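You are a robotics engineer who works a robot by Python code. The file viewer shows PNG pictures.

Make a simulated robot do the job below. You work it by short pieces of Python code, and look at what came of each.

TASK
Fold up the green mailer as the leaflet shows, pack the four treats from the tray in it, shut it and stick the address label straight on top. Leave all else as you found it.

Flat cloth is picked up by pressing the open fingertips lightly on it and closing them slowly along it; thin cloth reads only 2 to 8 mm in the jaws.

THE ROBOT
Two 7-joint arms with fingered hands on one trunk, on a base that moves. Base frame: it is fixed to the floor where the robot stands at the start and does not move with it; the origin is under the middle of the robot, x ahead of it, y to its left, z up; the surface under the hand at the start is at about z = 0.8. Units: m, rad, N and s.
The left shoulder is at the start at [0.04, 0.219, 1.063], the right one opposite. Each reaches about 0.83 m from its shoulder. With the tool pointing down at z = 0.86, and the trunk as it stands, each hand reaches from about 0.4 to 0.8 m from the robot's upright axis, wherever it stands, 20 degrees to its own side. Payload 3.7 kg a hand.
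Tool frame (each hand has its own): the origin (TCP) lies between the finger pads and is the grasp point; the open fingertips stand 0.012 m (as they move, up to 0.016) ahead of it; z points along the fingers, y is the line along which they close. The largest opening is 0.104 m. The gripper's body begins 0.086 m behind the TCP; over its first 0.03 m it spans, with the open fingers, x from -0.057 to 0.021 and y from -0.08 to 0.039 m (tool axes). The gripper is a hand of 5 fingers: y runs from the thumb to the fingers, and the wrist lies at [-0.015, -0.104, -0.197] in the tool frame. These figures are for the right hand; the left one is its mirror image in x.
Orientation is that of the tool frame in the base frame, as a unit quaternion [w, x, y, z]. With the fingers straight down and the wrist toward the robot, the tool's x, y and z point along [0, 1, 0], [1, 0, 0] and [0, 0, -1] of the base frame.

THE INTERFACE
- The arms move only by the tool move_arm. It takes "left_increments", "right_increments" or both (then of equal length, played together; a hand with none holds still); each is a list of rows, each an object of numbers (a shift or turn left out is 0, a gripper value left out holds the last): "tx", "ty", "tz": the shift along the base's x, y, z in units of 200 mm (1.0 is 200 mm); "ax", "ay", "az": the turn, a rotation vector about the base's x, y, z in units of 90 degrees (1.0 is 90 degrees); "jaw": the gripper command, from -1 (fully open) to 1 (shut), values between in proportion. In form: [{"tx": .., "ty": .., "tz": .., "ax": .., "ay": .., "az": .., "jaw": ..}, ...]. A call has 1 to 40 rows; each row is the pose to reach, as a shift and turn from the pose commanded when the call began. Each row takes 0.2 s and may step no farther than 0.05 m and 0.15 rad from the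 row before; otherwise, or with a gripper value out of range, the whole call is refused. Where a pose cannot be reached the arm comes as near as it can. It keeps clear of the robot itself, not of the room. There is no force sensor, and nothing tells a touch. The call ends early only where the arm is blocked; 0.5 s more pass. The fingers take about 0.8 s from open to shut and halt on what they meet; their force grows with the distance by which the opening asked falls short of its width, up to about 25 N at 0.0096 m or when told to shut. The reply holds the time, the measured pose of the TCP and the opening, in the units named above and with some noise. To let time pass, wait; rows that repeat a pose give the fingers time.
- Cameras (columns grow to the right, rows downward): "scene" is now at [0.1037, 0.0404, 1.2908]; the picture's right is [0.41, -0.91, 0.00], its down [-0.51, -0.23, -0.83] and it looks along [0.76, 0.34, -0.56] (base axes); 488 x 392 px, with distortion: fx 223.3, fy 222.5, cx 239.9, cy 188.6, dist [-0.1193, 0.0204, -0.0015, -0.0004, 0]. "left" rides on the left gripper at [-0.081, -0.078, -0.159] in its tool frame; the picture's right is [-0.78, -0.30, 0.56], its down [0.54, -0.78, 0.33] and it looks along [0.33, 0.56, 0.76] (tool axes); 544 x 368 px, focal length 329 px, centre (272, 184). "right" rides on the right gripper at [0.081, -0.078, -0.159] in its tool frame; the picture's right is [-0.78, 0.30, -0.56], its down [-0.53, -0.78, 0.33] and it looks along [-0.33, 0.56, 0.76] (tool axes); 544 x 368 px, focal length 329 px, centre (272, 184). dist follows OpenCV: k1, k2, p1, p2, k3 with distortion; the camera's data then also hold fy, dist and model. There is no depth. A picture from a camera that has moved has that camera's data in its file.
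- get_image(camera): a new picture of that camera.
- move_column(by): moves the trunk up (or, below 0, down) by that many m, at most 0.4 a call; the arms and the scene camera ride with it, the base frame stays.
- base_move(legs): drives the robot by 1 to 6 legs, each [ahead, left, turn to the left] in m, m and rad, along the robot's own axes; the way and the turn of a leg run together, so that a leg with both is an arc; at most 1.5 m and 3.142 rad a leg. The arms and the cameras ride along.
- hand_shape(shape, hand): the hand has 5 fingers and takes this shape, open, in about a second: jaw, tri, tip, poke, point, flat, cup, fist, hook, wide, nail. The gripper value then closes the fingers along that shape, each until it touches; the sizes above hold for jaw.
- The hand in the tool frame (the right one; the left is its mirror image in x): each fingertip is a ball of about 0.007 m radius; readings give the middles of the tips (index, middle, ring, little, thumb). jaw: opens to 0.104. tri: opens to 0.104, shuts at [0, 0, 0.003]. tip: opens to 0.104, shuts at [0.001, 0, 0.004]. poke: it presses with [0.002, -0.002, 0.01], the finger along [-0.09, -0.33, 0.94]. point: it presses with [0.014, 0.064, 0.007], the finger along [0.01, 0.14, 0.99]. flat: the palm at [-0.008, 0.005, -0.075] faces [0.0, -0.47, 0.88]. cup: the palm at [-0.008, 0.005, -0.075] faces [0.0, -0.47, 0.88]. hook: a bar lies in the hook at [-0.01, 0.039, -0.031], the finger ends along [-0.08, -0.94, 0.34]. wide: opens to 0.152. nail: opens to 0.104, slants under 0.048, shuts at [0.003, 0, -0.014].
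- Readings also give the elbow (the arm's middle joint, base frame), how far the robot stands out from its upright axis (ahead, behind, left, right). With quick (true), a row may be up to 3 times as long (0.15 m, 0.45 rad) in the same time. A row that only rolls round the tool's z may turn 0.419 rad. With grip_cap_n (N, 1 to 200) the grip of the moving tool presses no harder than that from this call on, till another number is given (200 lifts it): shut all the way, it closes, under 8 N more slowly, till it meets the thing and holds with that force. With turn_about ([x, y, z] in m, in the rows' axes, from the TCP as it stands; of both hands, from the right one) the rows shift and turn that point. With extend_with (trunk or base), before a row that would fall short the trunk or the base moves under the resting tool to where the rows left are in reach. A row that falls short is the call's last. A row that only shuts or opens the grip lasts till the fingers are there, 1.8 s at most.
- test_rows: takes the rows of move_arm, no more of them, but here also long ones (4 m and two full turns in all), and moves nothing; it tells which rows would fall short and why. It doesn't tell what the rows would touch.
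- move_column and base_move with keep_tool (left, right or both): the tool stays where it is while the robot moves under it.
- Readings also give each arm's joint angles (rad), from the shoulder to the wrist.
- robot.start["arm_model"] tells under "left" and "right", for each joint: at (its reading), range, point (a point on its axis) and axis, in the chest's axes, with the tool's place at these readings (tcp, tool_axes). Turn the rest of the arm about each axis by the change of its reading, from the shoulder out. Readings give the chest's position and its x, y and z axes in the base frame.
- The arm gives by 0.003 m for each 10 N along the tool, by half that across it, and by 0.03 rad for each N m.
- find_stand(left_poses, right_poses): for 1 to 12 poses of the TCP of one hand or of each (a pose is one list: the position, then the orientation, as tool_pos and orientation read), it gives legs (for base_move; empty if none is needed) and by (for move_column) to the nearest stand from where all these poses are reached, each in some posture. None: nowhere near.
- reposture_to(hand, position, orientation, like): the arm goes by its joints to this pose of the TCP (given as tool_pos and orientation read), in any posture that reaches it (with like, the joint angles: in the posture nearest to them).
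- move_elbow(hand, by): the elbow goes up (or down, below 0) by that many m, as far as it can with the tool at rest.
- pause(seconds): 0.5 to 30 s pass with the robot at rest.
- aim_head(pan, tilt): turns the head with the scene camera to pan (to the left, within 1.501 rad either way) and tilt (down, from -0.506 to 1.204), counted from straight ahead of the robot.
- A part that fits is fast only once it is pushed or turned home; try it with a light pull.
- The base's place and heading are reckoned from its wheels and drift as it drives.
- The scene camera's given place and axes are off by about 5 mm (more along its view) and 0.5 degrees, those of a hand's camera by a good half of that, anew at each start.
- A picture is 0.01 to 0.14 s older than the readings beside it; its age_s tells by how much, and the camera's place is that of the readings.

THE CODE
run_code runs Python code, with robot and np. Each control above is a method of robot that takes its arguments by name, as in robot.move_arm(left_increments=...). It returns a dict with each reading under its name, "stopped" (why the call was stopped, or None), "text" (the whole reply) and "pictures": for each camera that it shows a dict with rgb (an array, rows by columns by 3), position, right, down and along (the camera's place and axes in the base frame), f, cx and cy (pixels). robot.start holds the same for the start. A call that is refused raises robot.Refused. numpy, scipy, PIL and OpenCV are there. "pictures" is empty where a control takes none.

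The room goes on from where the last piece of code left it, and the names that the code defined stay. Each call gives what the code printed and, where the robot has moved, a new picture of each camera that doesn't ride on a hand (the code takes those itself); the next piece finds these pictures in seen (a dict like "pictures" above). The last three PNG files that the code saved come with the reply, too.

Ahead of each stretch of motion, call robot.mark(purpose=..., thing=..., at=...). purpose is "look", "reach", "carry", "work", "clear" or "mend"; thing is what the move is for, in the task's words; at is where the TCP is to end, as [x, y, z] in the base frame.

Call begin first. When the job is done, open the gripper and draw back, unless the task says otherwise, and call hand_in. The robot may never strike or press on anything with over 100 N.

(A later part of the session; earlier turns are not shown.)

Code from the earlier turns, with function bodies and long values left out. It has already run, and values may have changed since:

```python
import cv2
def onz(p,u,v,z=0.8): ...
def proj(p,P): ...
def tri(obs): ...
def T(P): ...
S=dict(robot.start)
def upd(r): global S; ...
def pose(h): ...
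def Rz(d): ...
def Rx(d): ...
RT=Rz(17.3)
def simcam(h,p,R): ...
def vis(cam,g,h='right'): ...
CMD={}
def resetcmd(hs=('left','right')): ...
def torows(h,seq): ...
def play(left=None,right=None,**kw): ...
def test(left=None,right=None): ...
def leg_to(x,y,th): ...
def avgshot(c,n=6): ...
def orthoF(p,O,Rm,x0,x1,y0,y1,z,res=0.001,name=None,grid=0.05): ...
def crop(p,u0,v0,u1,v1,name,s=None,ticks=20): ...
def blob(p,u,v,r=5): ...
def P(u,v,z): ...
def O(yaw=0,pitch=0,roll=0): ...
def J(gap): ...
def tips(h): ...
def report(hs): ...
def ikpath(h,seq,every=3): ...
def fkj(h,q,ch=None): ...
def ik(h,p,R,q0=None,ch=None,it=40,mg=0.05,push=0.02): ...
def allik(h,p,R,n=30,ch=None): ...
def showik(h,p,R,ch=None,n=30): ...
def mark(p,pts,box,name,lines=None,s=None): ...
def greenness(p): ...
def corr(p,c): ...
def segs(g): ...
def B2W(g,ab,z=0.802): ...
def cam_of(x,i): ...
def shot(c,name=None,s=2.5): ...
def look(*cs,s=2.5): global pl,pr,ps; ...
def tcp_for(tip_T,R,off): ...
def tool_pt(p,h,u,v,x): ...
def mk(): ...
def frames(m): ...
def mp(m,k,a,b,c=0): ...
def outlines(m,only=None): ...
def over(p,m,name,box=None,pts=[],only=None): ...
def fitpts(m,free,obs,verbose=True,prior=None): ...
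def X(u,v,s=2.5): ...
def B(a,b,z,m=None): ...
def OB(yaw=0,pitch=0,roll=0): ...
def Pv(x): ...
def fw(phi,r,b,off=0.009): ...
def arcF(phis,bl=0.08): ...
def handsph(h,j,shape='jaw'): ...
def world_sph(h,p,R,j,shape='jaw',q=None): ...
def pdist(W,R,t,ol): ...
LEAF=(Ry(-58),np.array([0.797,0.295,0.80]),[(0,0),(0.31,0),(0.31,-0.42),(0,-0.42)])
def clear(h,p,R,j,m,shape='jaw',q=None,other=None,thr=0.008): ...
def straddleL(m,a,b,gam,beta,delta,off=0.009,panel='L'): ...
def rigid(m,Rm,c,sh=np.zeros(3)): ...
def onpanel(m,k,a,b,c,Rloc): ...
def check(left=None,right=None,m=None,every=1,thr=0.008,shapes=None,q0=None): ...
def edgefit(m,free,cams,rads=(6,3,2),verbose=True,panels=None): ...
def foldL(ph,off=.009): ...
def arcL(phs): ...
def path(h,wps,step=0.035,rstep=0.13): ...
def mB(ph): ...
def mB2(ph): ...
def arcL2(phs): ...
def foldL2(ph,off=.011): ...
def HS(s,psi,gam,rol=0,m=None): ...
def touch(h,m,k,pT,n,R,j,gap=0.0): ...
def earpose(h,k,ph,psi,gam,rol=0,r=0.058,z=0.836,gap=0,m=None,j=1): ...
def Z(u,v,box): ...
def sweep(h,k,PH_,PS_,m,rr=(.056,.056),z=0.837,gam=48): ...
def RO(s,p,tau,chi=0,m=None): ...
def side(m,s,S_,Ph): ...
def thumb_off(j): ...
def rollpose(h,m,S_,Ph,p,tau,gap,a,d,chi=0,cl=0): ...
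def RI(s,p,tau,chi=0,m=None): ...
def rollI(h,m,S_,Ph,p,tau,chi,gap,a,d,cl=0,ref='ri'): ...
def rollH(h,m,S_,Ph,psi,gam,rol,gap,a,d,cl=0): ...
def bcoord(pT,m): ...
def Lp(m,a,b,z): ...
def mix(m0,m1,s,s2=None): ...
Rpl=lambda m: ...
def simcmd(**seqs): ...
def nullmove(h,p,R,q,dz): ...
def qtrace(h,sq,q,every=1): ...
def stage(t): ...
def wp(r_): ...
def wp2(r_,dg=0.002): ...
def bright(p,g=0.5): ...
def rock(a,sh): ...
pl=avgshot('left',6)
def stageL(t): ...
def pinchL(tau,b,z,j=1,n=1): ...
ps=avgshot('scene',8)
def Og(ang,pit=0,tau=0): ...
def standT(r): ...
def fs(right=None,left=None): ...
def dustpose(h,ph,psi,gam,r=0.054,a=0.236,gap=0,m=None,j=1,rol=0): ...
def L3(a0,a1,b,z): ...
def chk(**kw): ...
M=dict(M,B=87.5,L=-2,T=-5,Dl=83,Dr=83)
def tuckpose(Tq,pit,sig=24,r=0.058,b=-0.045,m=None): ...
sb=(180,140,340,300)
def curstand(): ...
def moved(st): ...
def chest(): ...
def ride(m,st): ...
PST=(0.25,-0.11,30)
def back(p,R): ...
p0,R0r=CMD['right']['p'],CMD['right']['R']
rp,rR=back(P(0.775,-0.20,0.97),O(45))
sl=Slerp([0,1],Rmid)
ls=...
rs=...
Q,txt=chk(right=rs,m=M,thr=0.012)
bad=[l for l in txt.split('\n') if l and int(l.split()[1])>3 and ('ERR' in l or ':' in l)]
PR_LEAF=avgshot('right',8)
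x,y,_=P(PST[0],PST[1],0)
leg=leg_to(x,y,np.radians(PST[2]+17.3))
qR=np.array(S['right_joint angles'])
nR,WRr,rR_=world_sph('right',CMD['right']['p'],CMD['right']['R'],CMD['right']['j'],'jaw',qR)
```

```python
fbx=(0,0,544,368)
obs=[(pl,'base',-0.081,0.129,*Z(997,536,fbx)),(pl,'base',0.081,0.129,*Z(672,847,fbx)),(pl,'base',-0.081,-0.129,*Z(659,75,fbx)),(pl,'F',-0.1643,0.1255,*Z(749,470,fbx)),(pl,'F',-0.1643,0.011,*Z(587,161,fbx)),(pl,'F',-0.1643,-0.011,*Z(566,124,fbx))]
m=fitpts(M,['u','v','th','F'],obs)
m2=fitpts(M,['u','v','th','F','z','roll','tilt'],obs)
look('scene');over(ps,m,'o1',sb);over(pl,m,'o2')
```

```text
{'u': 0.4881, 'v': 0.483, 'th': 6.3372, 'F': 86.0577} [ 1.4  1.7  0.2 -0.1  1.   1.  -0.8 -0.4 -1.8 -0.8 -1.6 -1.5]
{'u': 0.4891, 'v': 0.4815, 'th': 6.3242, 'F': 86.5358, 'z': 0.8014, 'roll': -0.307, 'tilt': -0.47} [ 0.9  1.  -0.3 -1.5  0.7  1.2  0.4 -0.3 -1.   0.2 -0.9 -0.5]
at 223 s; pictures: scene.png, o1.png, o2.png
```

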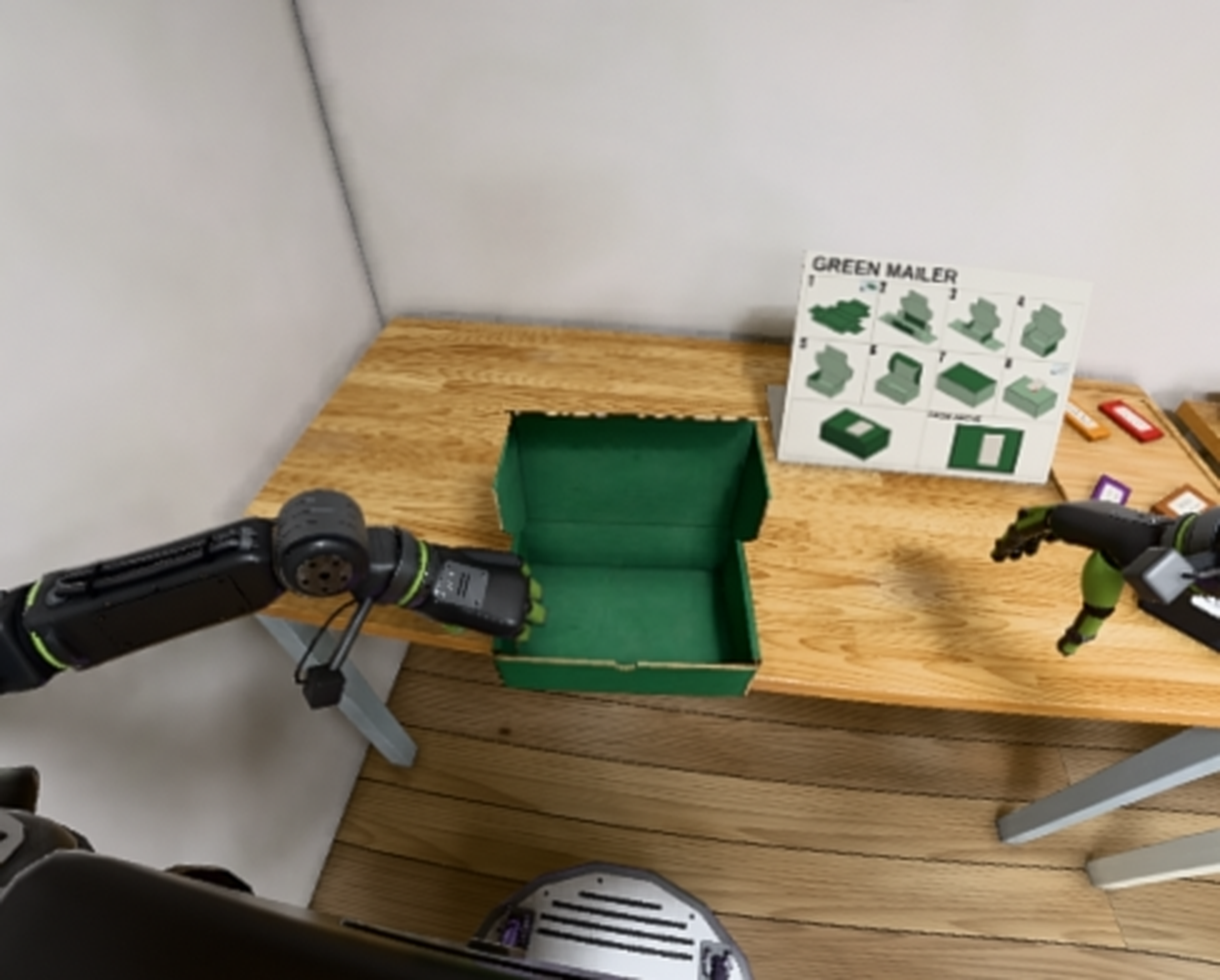

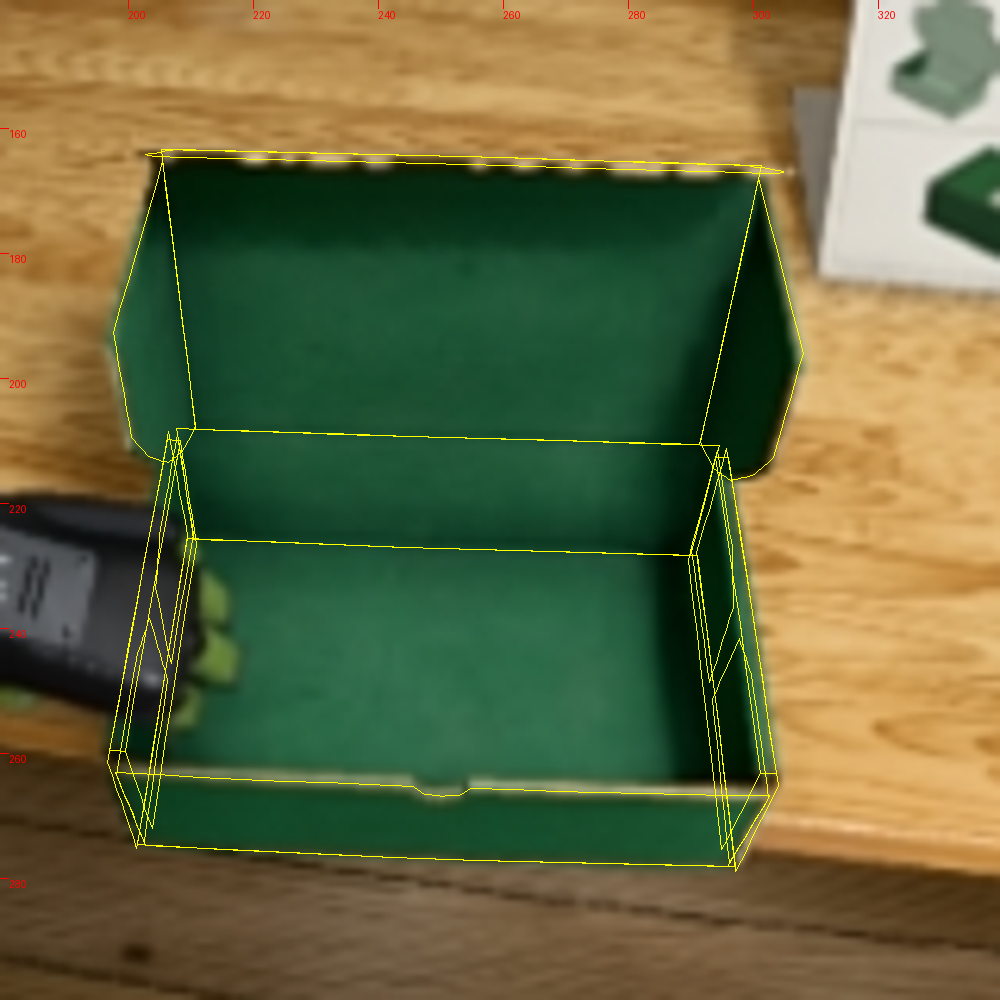

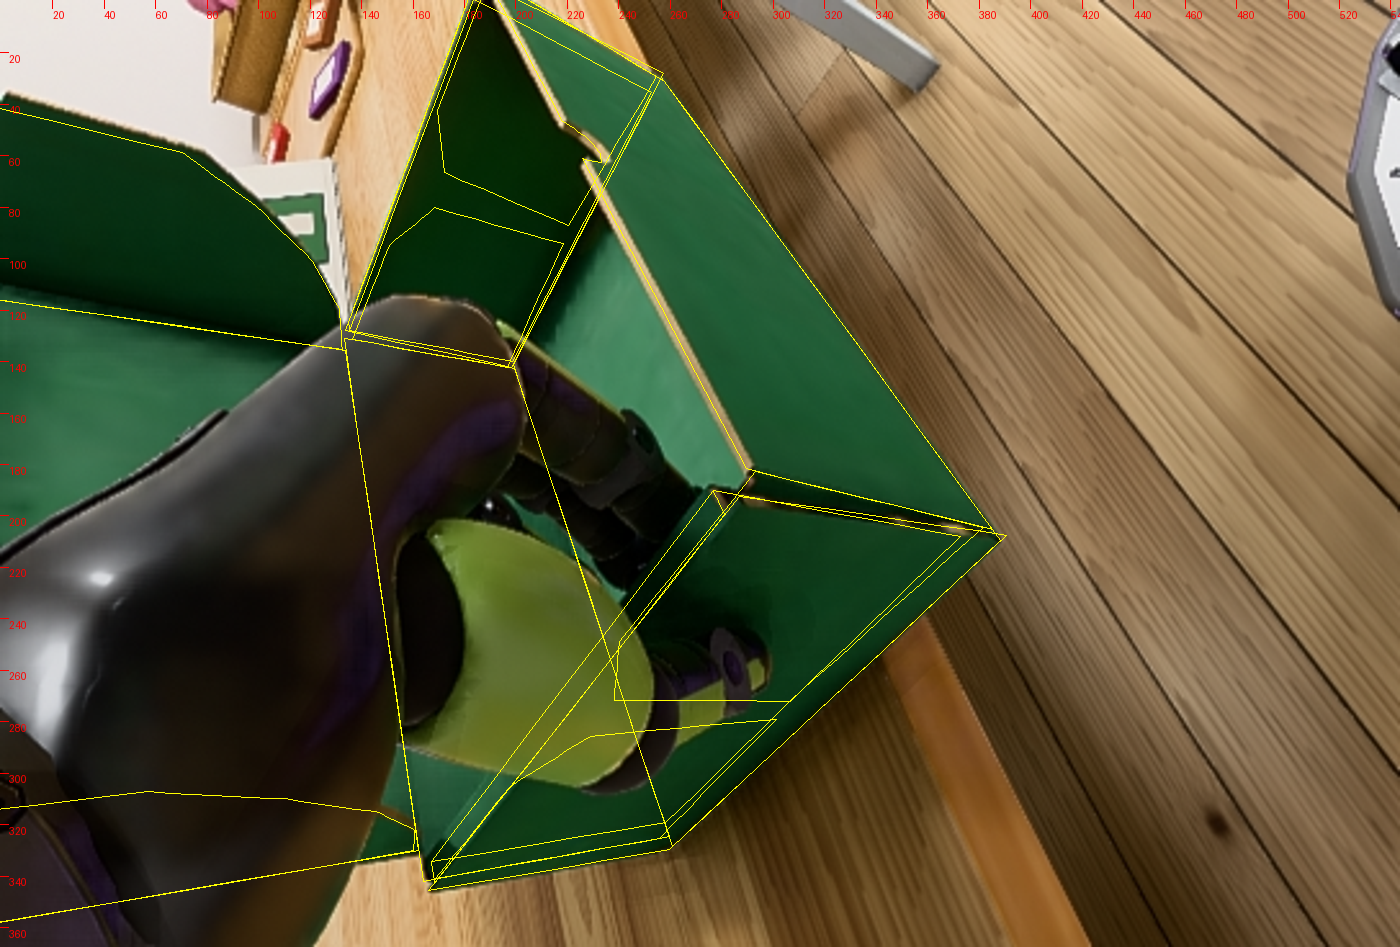

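```python
M.update({k:m[k] for k in('u','v','th','F')})
def turnbox(m,pT,ang,d):
    c=Rz(ang)@(np.array([m['u'],m['v'],0])-[pT[0],pT[1],0])+[pT[0],pT[1],0]+np.array(d);return dict(m,u=c[0],v=c[1],th=m['th']+ang)
pL,RLc=CMD['left']['p'],CMD['left']['R']
d=np.array([0.010,0,0]);ls=path('left',[dict(p=pL+RT@d,R=Rz(-8)@RLc,n=3)])
mm=turnbox(M,T(pL),-8,d);mf=ride(mm,PST);print(mm['u'],mm['v'],mm['th'],mf['u'],mf['v'],mf['th'],pdist(np.vstack(outlines(mf)),*LEAF).min())
Rm,tt=moved(PST)
robot.mark(purpose='carry',thing='green mailer, slid along the table to the tray',at=[float(x) for x in Rm@ls[-1][0]+tt])
if play(left=ls):
    M.update(mm)
    s_before=curstand();C_before={h:dict(CMD[h]) for h in CMD}
    x,y,_=P(PST[0],PST[1],0);leg=leg_to(x,y,np.radians(PST[2]+17.3))
    r=upd(robot.base_move(legs=[leg]));print(r['stopped'],r['text'][:400]);print(curstand())
    s1=curstand();Rm=Rz(s1[2]-s_before[2]);tt=P(s1[0],s1[1],0)-Rm@P(s_before[0],s_before[1],0)
    c=T(Rm@P(M['u'],M['v'],0)+tt);M.update(u=c[0],v=c[1],th=M['th']+s1[2]-s_before[2])
    for h in CMD:CMD[h]=dict(p=Rm@C_before[h]['p']+tt,R=Rm@C_before[h]['R'],j=C_before[h]['j'])
    report(['left','right']);print(M['u'],M['v'],M['th'])
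    look('left','right')
```

```text
0.4812125763948229 0.47677214658414574 -1.6627985080557055 0.5951543329166159 0.12515940559625358 28.620354976558847 0.06722547436519515
left T [0.4456 0.603  0.8637] err mm [ 0.2  2.2 -0.3] rot [-0.1  0.   0. ] gap 0.0033 q [ 0.68  1.1  -0.99  2.14  1.42 -0.89 -0.98] elb [0.21 0.94 1.06]
    index [0.4394 0.5935 0.8584] thumb [0.4459 0.6127 0.8603] tool [-0.0065, 0.0101, 0.0033] [-0.002, -0.0097, 0.0029]
None t: 228.3
left_tool_pos: [0.4213, 0.3501, 0.8641]
left_orientation: [-0.06, 0.923, 0.344, 0.163]
left_finger_gap: 0.004
left_shape: jaw
left_fingertips: [[-0.0054, 0.0094, 0.0039], [0.0105, 0.0087, 0.0042], [0.0268, 0.0059, 0.0001], [0.0431, 0.0047, -0.012], [0.0004, -0.0107, 0.0027]]
left_joint angles: [0.679, 1.098, -0.991, 2.143, 1.414, -0.887, -0.977]
left_elbow: [0.0159, 0.4068, 1.0637]
right_
[ 0.2607 -0.12   30.0836]
left T [0.5064 0.209  0.8641] err mm [-5.6  4.4  0.1] rot [-0.1 -0.   0.2] gap 0.004 q [ 0.68  1.1  -0.99  2.14  1.41 -0.89 -0.98] elb [0.14 0.38 1.06]
    index [0.5067 0.1989 0.8586] thumb [0.5033 0.2193 0.8617] tool [-0.0054, 0.0094, 0.0039] [0.0004, -0.0107, 0.0027]
right T [ 0.7834 -0.2023  0.9673] err mm [-2.5  6.9 -2.7] rot [-0.3  0.2  0.2] gap 0.0845 q [ 0.92  1.54 -0.97  2.18  1.25 -0.95  0.47] elb [ 0.59 -0.54  1.18]
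    index [ 0.8139 -0.1631  0.9624] thumb [ 0.7476 -0.2384  0.9637] tool [0.0059, 0.0493, 0.0046] [0.0, -0.0508, 0.0039]
0.605532859132107 0.11570378751894525 28.703964633877924
at 228 s; pictures: scene, left.png, right.png
```

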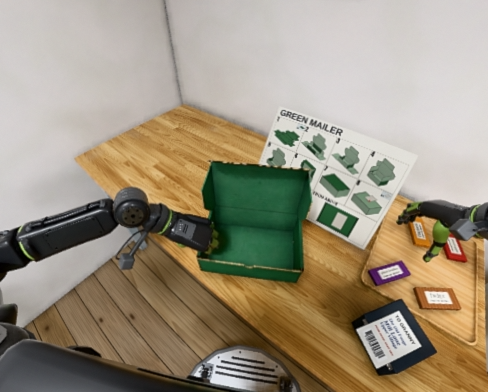

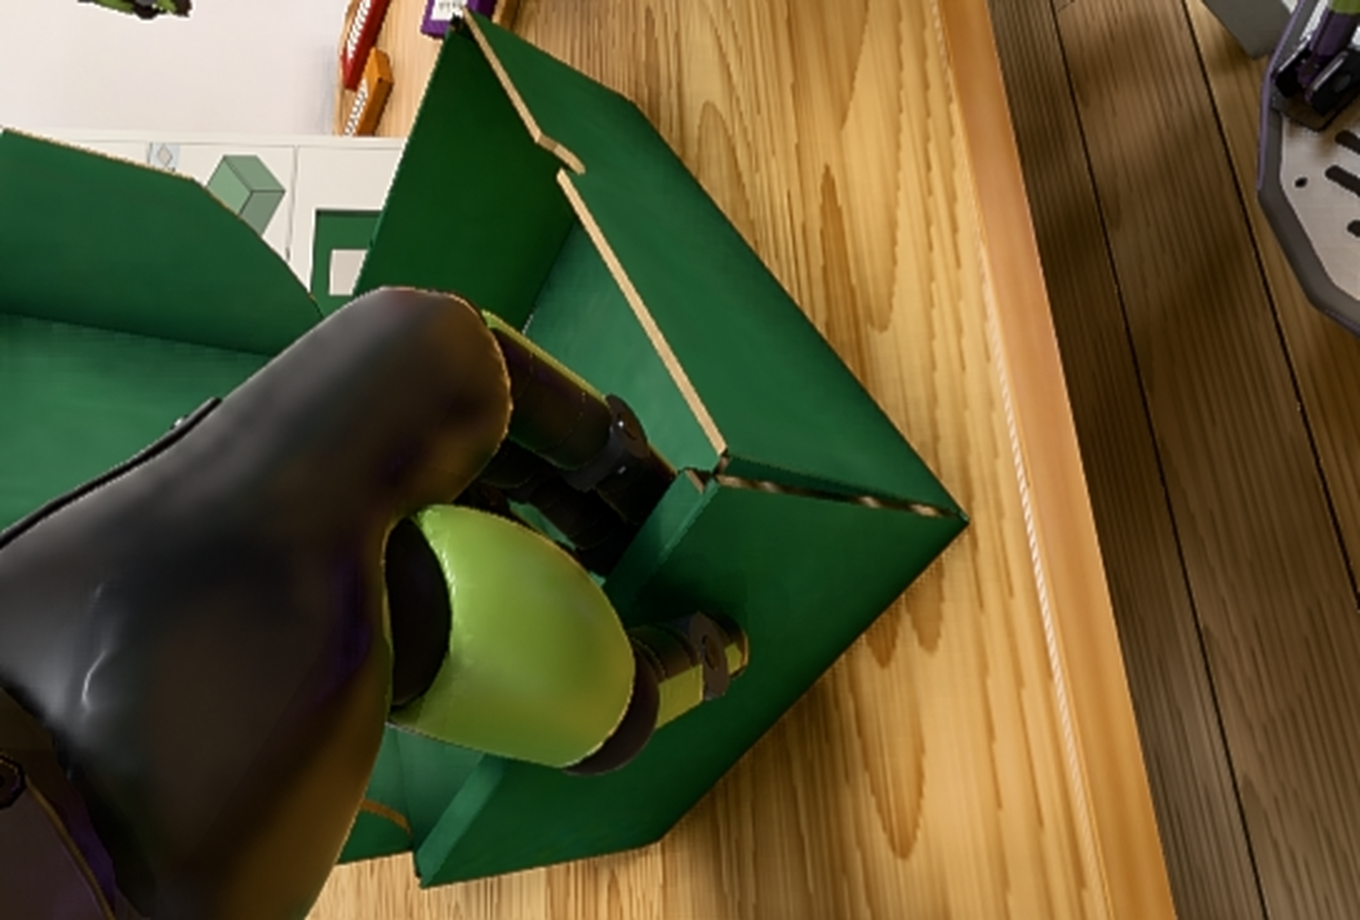

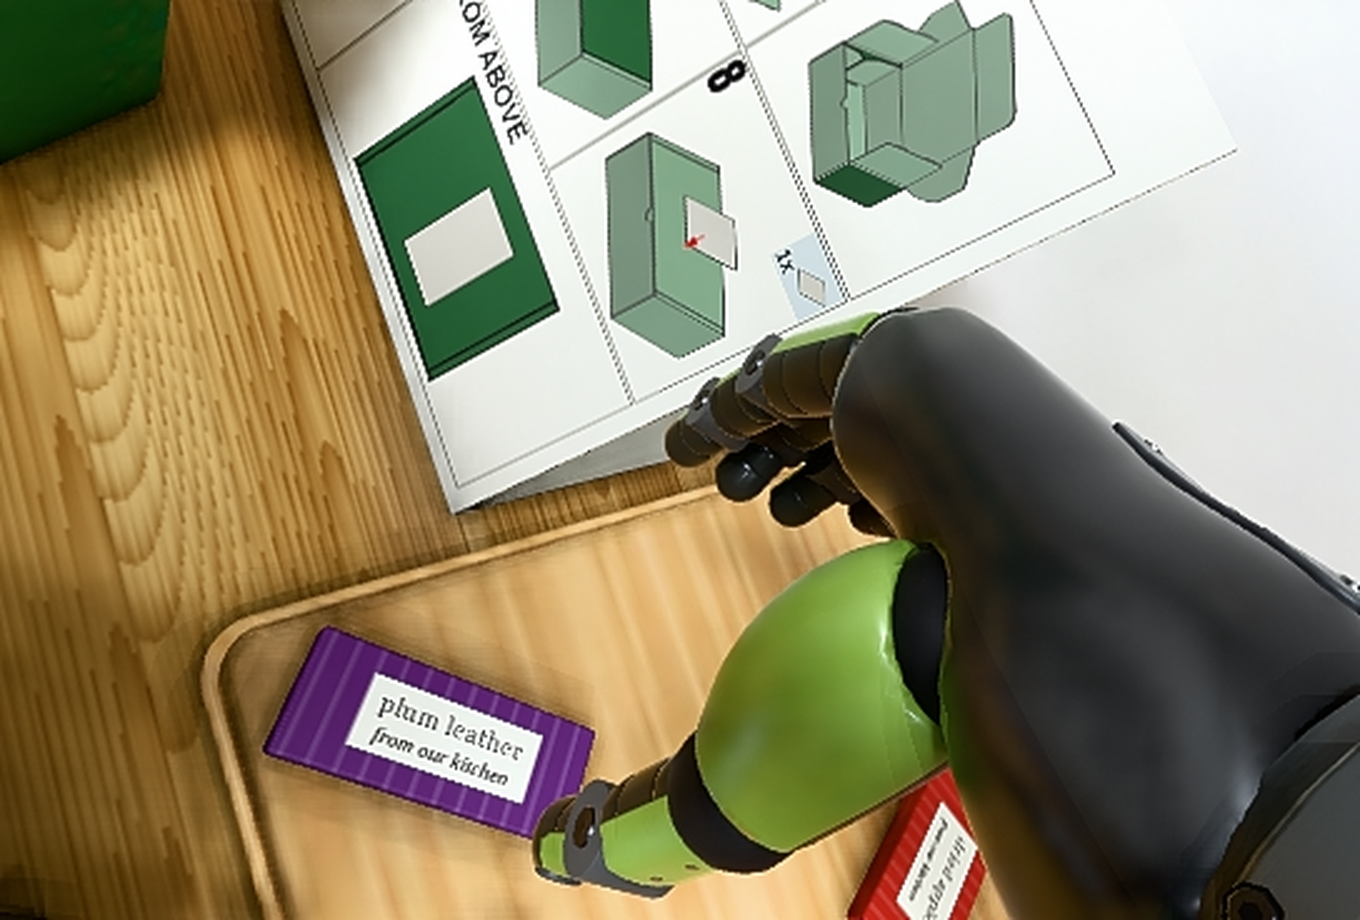

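```python
for h,e in (('left',[0.0002,0.0022,-0.0003]),('right',[0.0007,-0.0006,-0.0024])):
    p,R=pose(h);CMD[h]['p']=p-Rm@RT@np.array(e)
print(S['chest position'],T(S['chest position']),S['stands out'])
ps=avgshot('scene',8);pr=avgshot('right',8);PR_A=pr;PS_A=ps
crop(pr,130,20,240,160,'c1')
crop(ps,340,200,488,392,'c2')
orthoF(ps,np.zeros(3),RT,0.45,1.12,-0.52,-0.05,0.825,0.0006,'c3')
```

```text
[0.2842, -0.0363, 1.1838] [ 0.2605 -0.1192  1.1838] [0.488, 0.331, 0.567, 0.603]
at 228 s; pictures: c1.png, c2.png, c3.png
```

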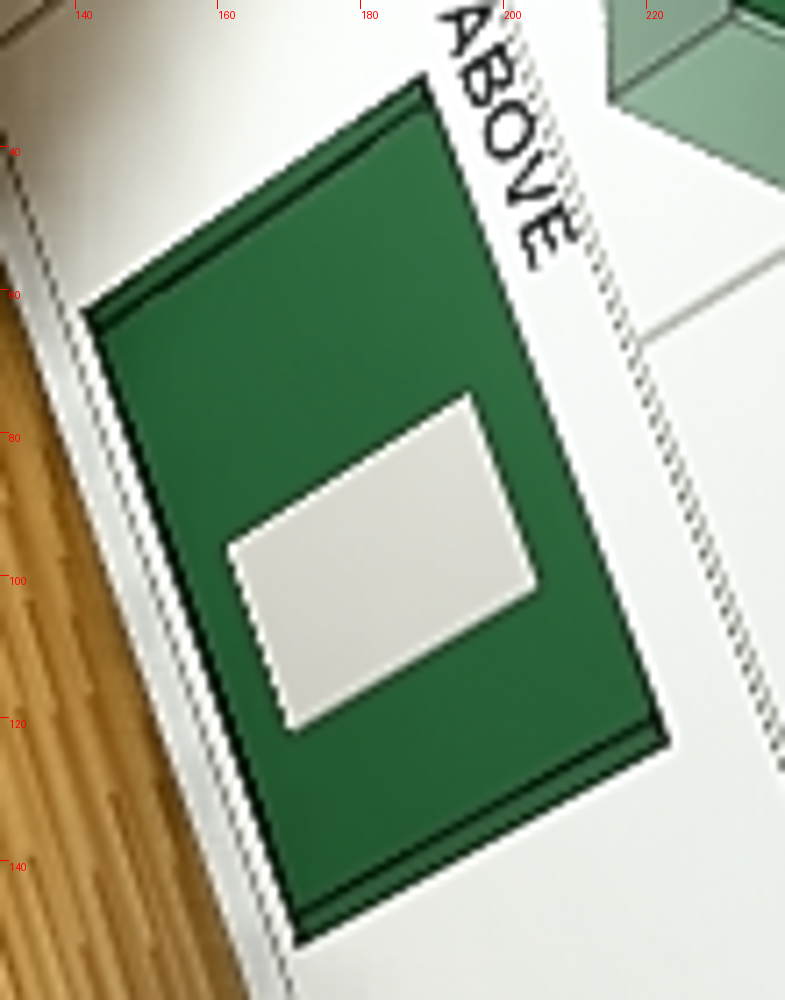

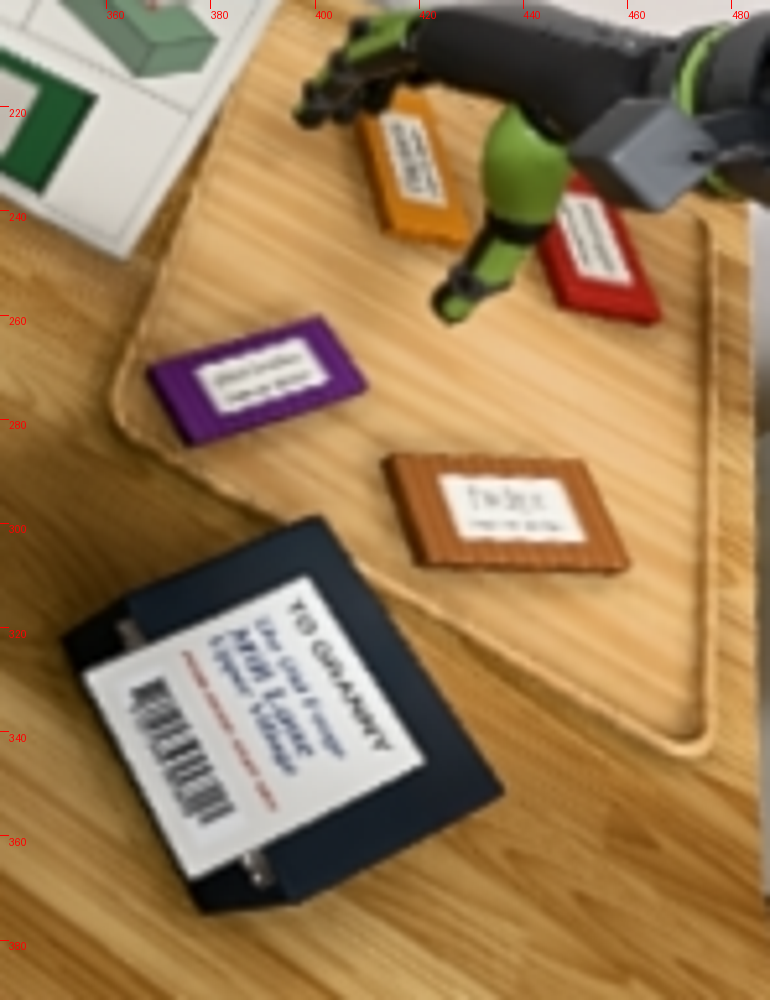

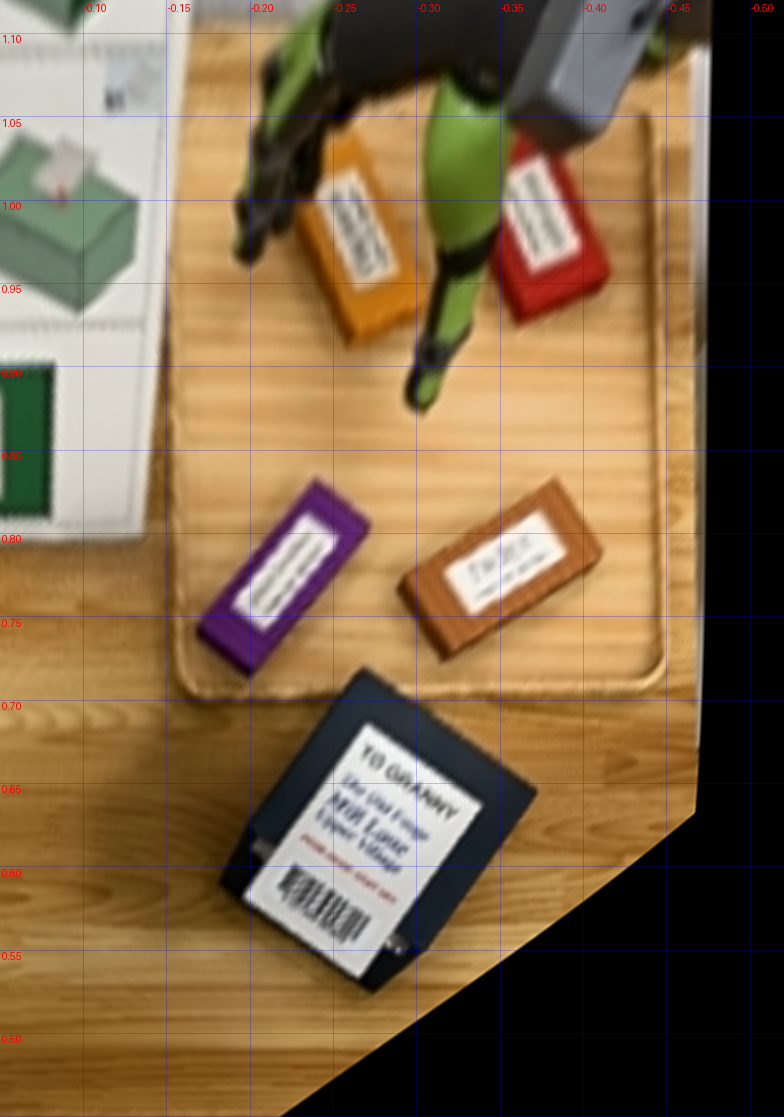

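```python
bx=(130,20,240,160)
src=np.float32([Z(81,312,bx),Z(427,70,bx),Z(671,743,bx),Z(297,948,bx)])
dst=np.float32([(-.0825,.1305),(.0825,.1305),(.0825,-.1305),(-.0825,-.1305)])
Hm=cv2.getPerspectiveTransform(src,dst)
lab=cv2.perspectiveTransform(np.float32([[Z(226,545,bx),Z(470,392,bx),Z(538,587,bx),Z(289,733,bx)]]),Hm)[0];print(lab,lab.mean(0))
crop(pr,70,230,260,350,'c1');crop(ps,355,245,425,295,'c2')
crop(ps,345,290,445,385,'c3')
```

```text
[[-0.056   0.0187]
 [ 0.0564  0.0181]
 [ 0.0557 -0.0575]
 [-0.0566 -0.0571]] [-0.0001 -0.0195]
at 228 s; pictures: c1.png, c2.png, c3.png
```

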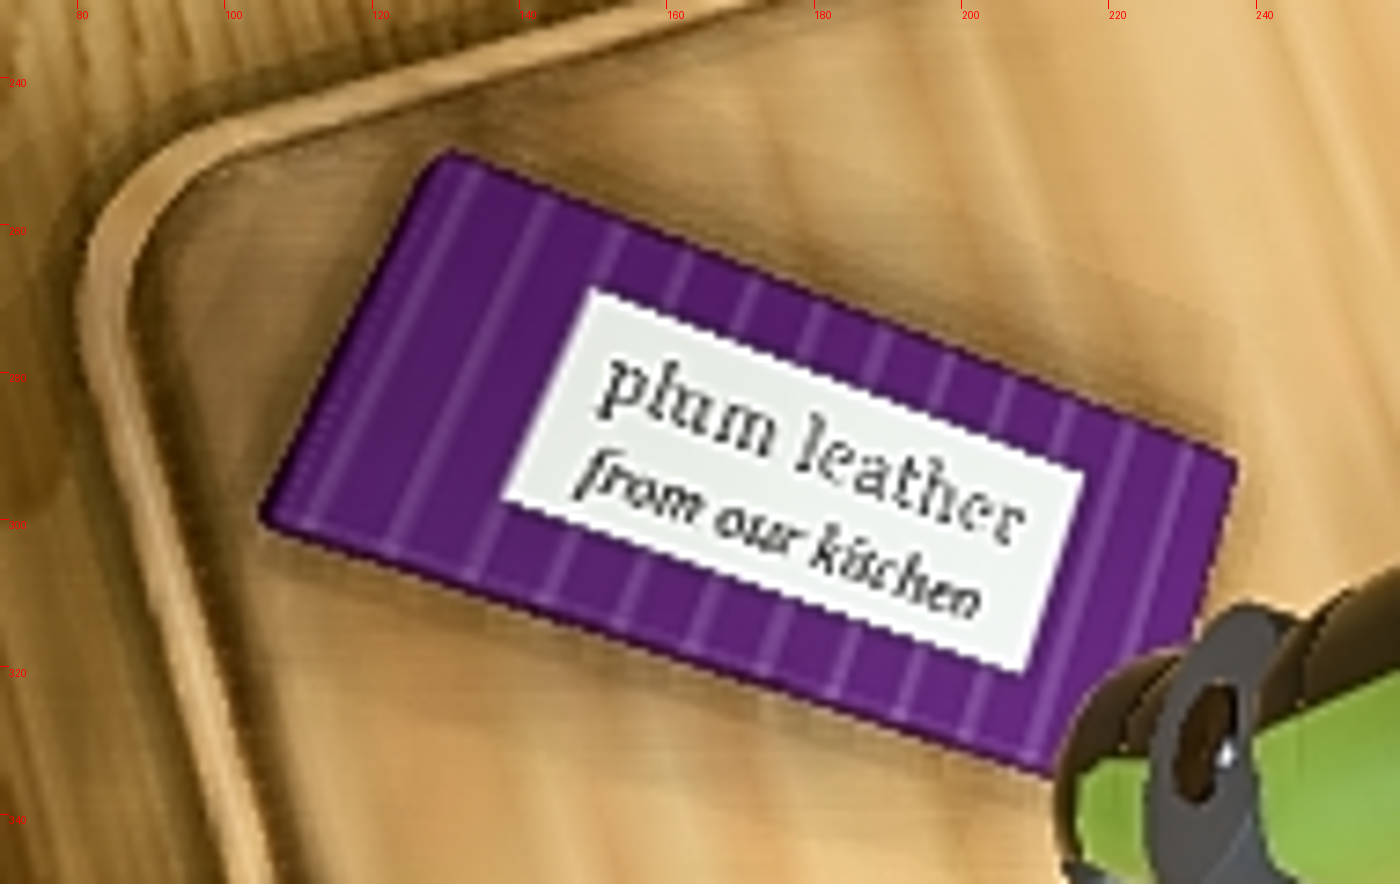

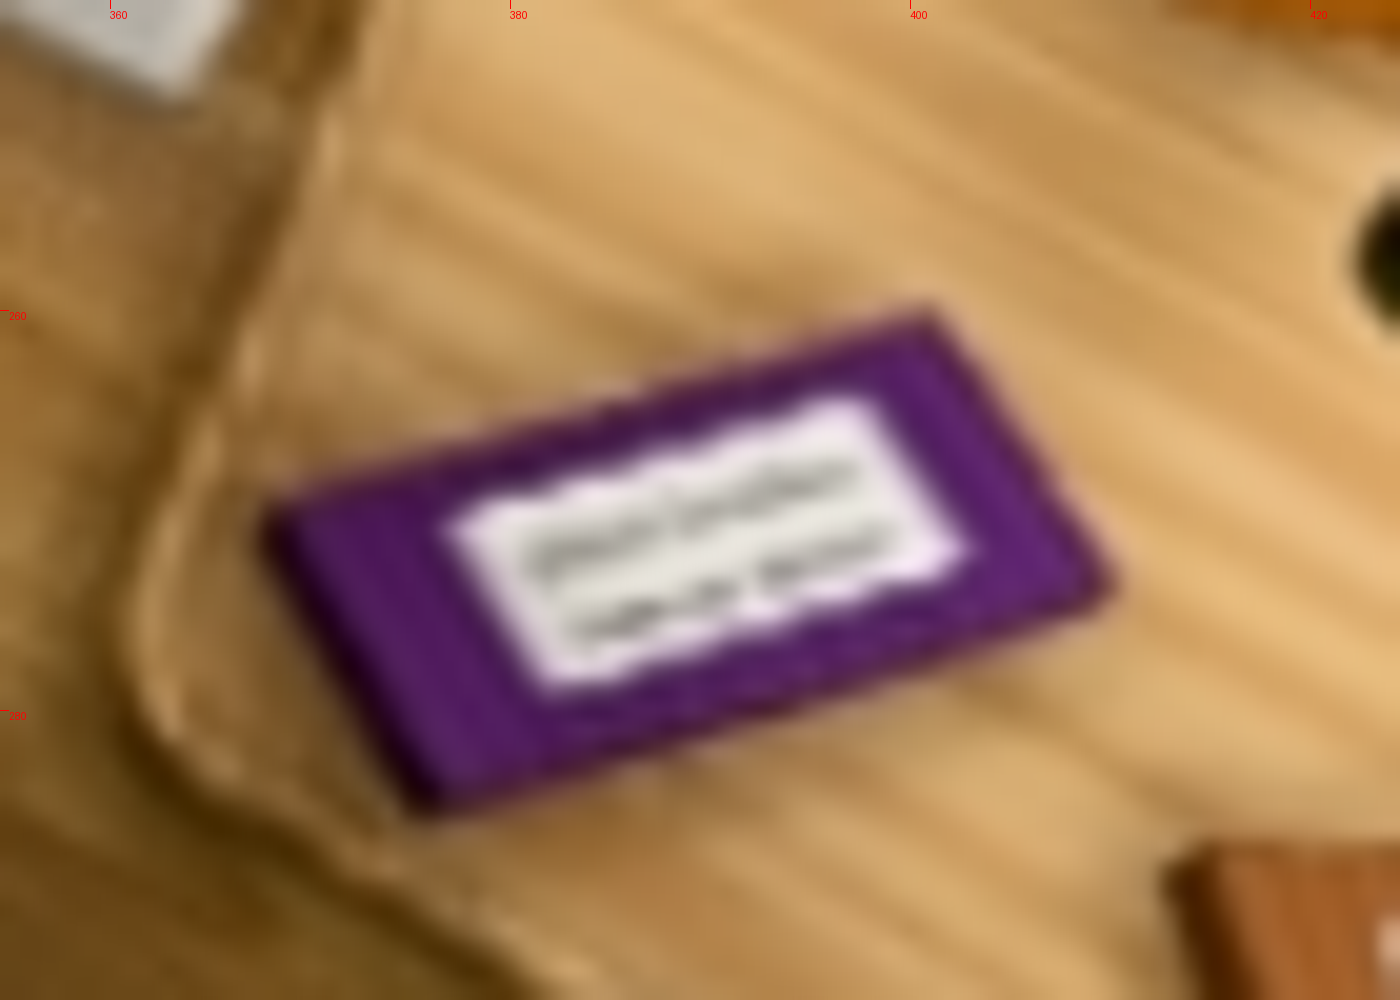

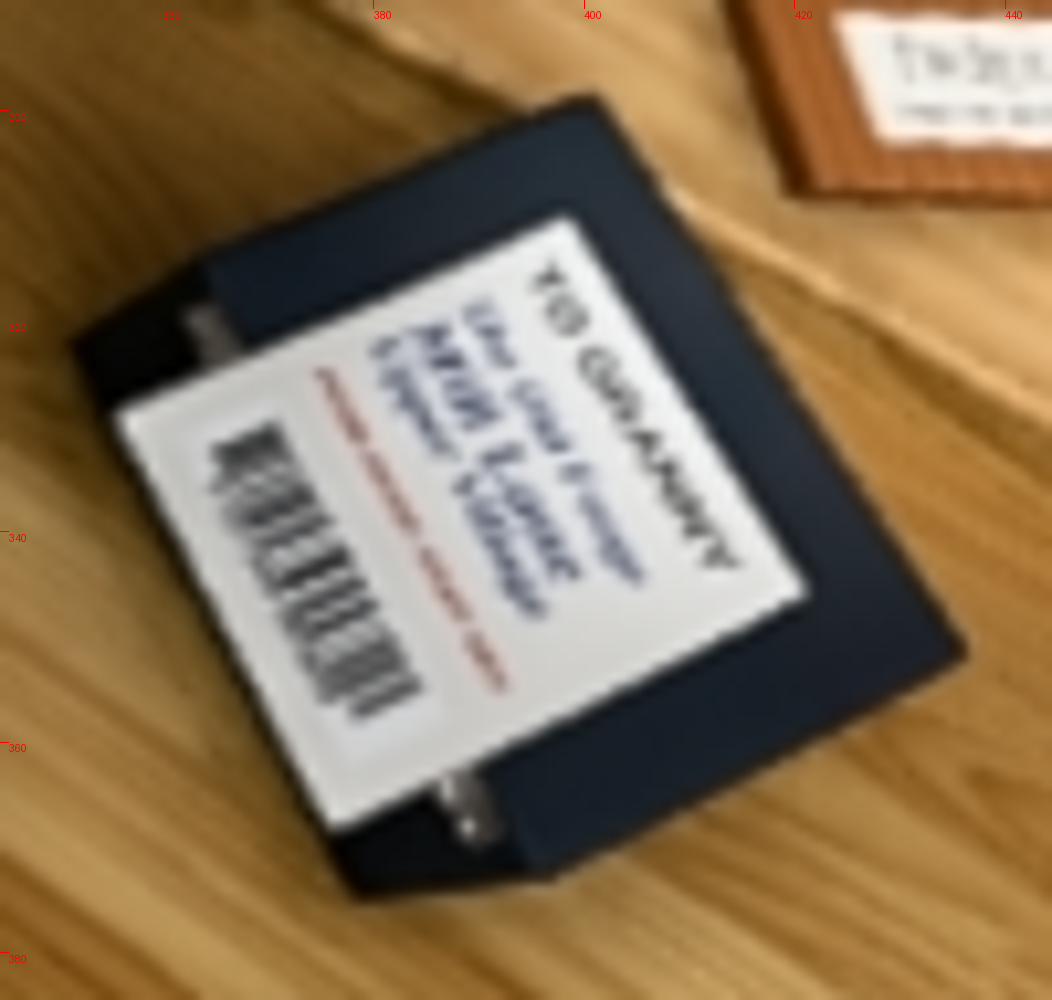

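```python
b1=(70,230,260,350);b2_=(355,245,425,295)
pairs=[((590,285),(440,522)),((1087,473),(862,390)),((1024,676),(972,552)),((498,497),(545,695)),((1241,462),(932,302)),((452,146),(280,497)),((274,516),(440,797))]
for a,b in pairs:
    Xp,e=tri([(pr,*Z(*a,b1)),(ps,*Z(*b,b2_))]);print(np.round(T(Xp),4),e)
# leaflet corner & tray rim
Xp,e=tri([(pr,*X(455,514)),(ps,*Z(180,106,b2_))]);print('leaf corner',np.round(T(Xp),4),e)
Xp,e=tri([(pr,*Z(125,200,b1)),(ps,*Z(150,690,b2_))]);print('rim',np.round(T(Xp),4),e)
for z in (0.815,0.82,0.825):
    print(z,[np.round(T(onz(pr,*Z(*a,b1),z))[:2],4) for a in [(452,146),(1241,462),(274,516)]])
crop(pl,120,0,220,70,'c1')
```

```text
[ 0.7637 -0.1894  0.8165] [array([-0.3,  1. ]), array([-0.2, -0.3])]
[ 0.814  -0.2325  0.8254] [array([-0.2,  0.9]), array([-0.2, -0.3])]
[ 0.798  -0.2522  0.8256] [array([-0.1,  1.1]), array([-0.3, -0.3])]
[ 0.7473 -0.2095  0.8166] [array([-0.3,  1.3]), array([-0.3, -0.4])]
[ 0.8376 -0.2393  0.8217] [array([-0.1,  0.4]), array([-0.1, -0.1])]
[ 0.7522 -0.1687  0.8185] [array([-0.4,  1.1]), array([-0.2, -0.3])]
[ 0.7251 -0.2025  0.8153] [array([-0.2,  0.9]), array([-0.2, -0.2])]
leaf corner [ 0.8142 -0.1376  0.8059] [array([-0.5,  0.9]), array([-0.1, -0.4])]
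rim [ 0.7186 -0.1642  0.8118] [array([-0.7,  1.9]), array([-0.3, -0.5])]
0.815 [array([ 0.7536, -0.1675]), array([ 0.8414, -0.2398]), array([ 0.7255, -0.2019])]
0.82 [array([ 0.7524, -0.168 ]), array([ 0.8388, -0.2392]), array([ 0.7247, -0.2018])]
0.825 [array([ 0.7511, -0.1685]), array([ 0.8361, -0.2386]), array([ 0.7239, -0.2018])]
at 228 s; pictures: c1.png
```

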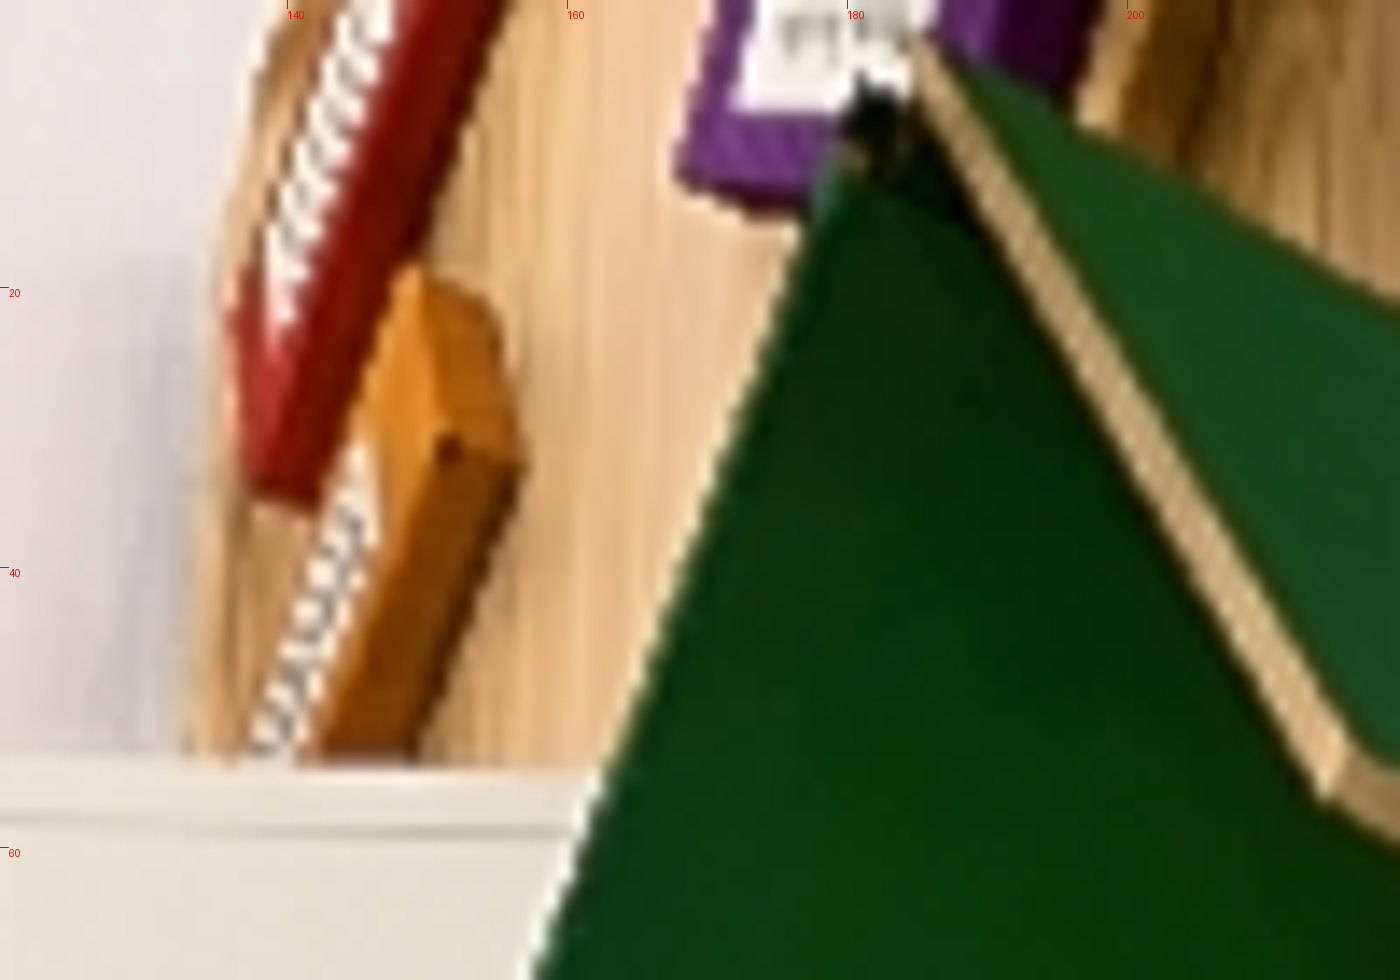

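```python
pl=avgshot('left',8);b3=(120,0,220,70)
Xp,e=tri([(pr,*Z(1241,462,b1)),(pl,*Z(674,180,b3))]);print('purple far-left top',np.round(T(Xp),4),e)
for dz in (0.008,0.012,0.016,0.02):print(dz,(proj(pl,Xp-[0,0,dz])-[120,0]+.5)*14)
Xq,e=tri([(pr,*Z(1087,473,b1)),(pl,*Z(730,110,b3))]);print('purple label corner',np.round(T(Xq),4),e)
b4=(395,205,475,270)
crop(ps,*b4,'c1');crop(ps,400,275,470,320,'c2');crop(pl,*b3,'c3')
```

```text
purple far-left top [ 0.8394 -0.2401  0.8173] [array([-0.5,  0.8]), array([-0.3,  0.4])]
0.008 [730.3509 213.1573]
0.012 [760.2451 226.558 ]
0.016 [789.9022 239.8523]
0.02 [819.3249 253.0416]
purple label corner [ 0.8171 -0.2329  0.8182] [array([-0.4,  0.6]), array([-0.2,  0.3])]
at 228 s; pictures: c1.png, c2.png, c3.png
```

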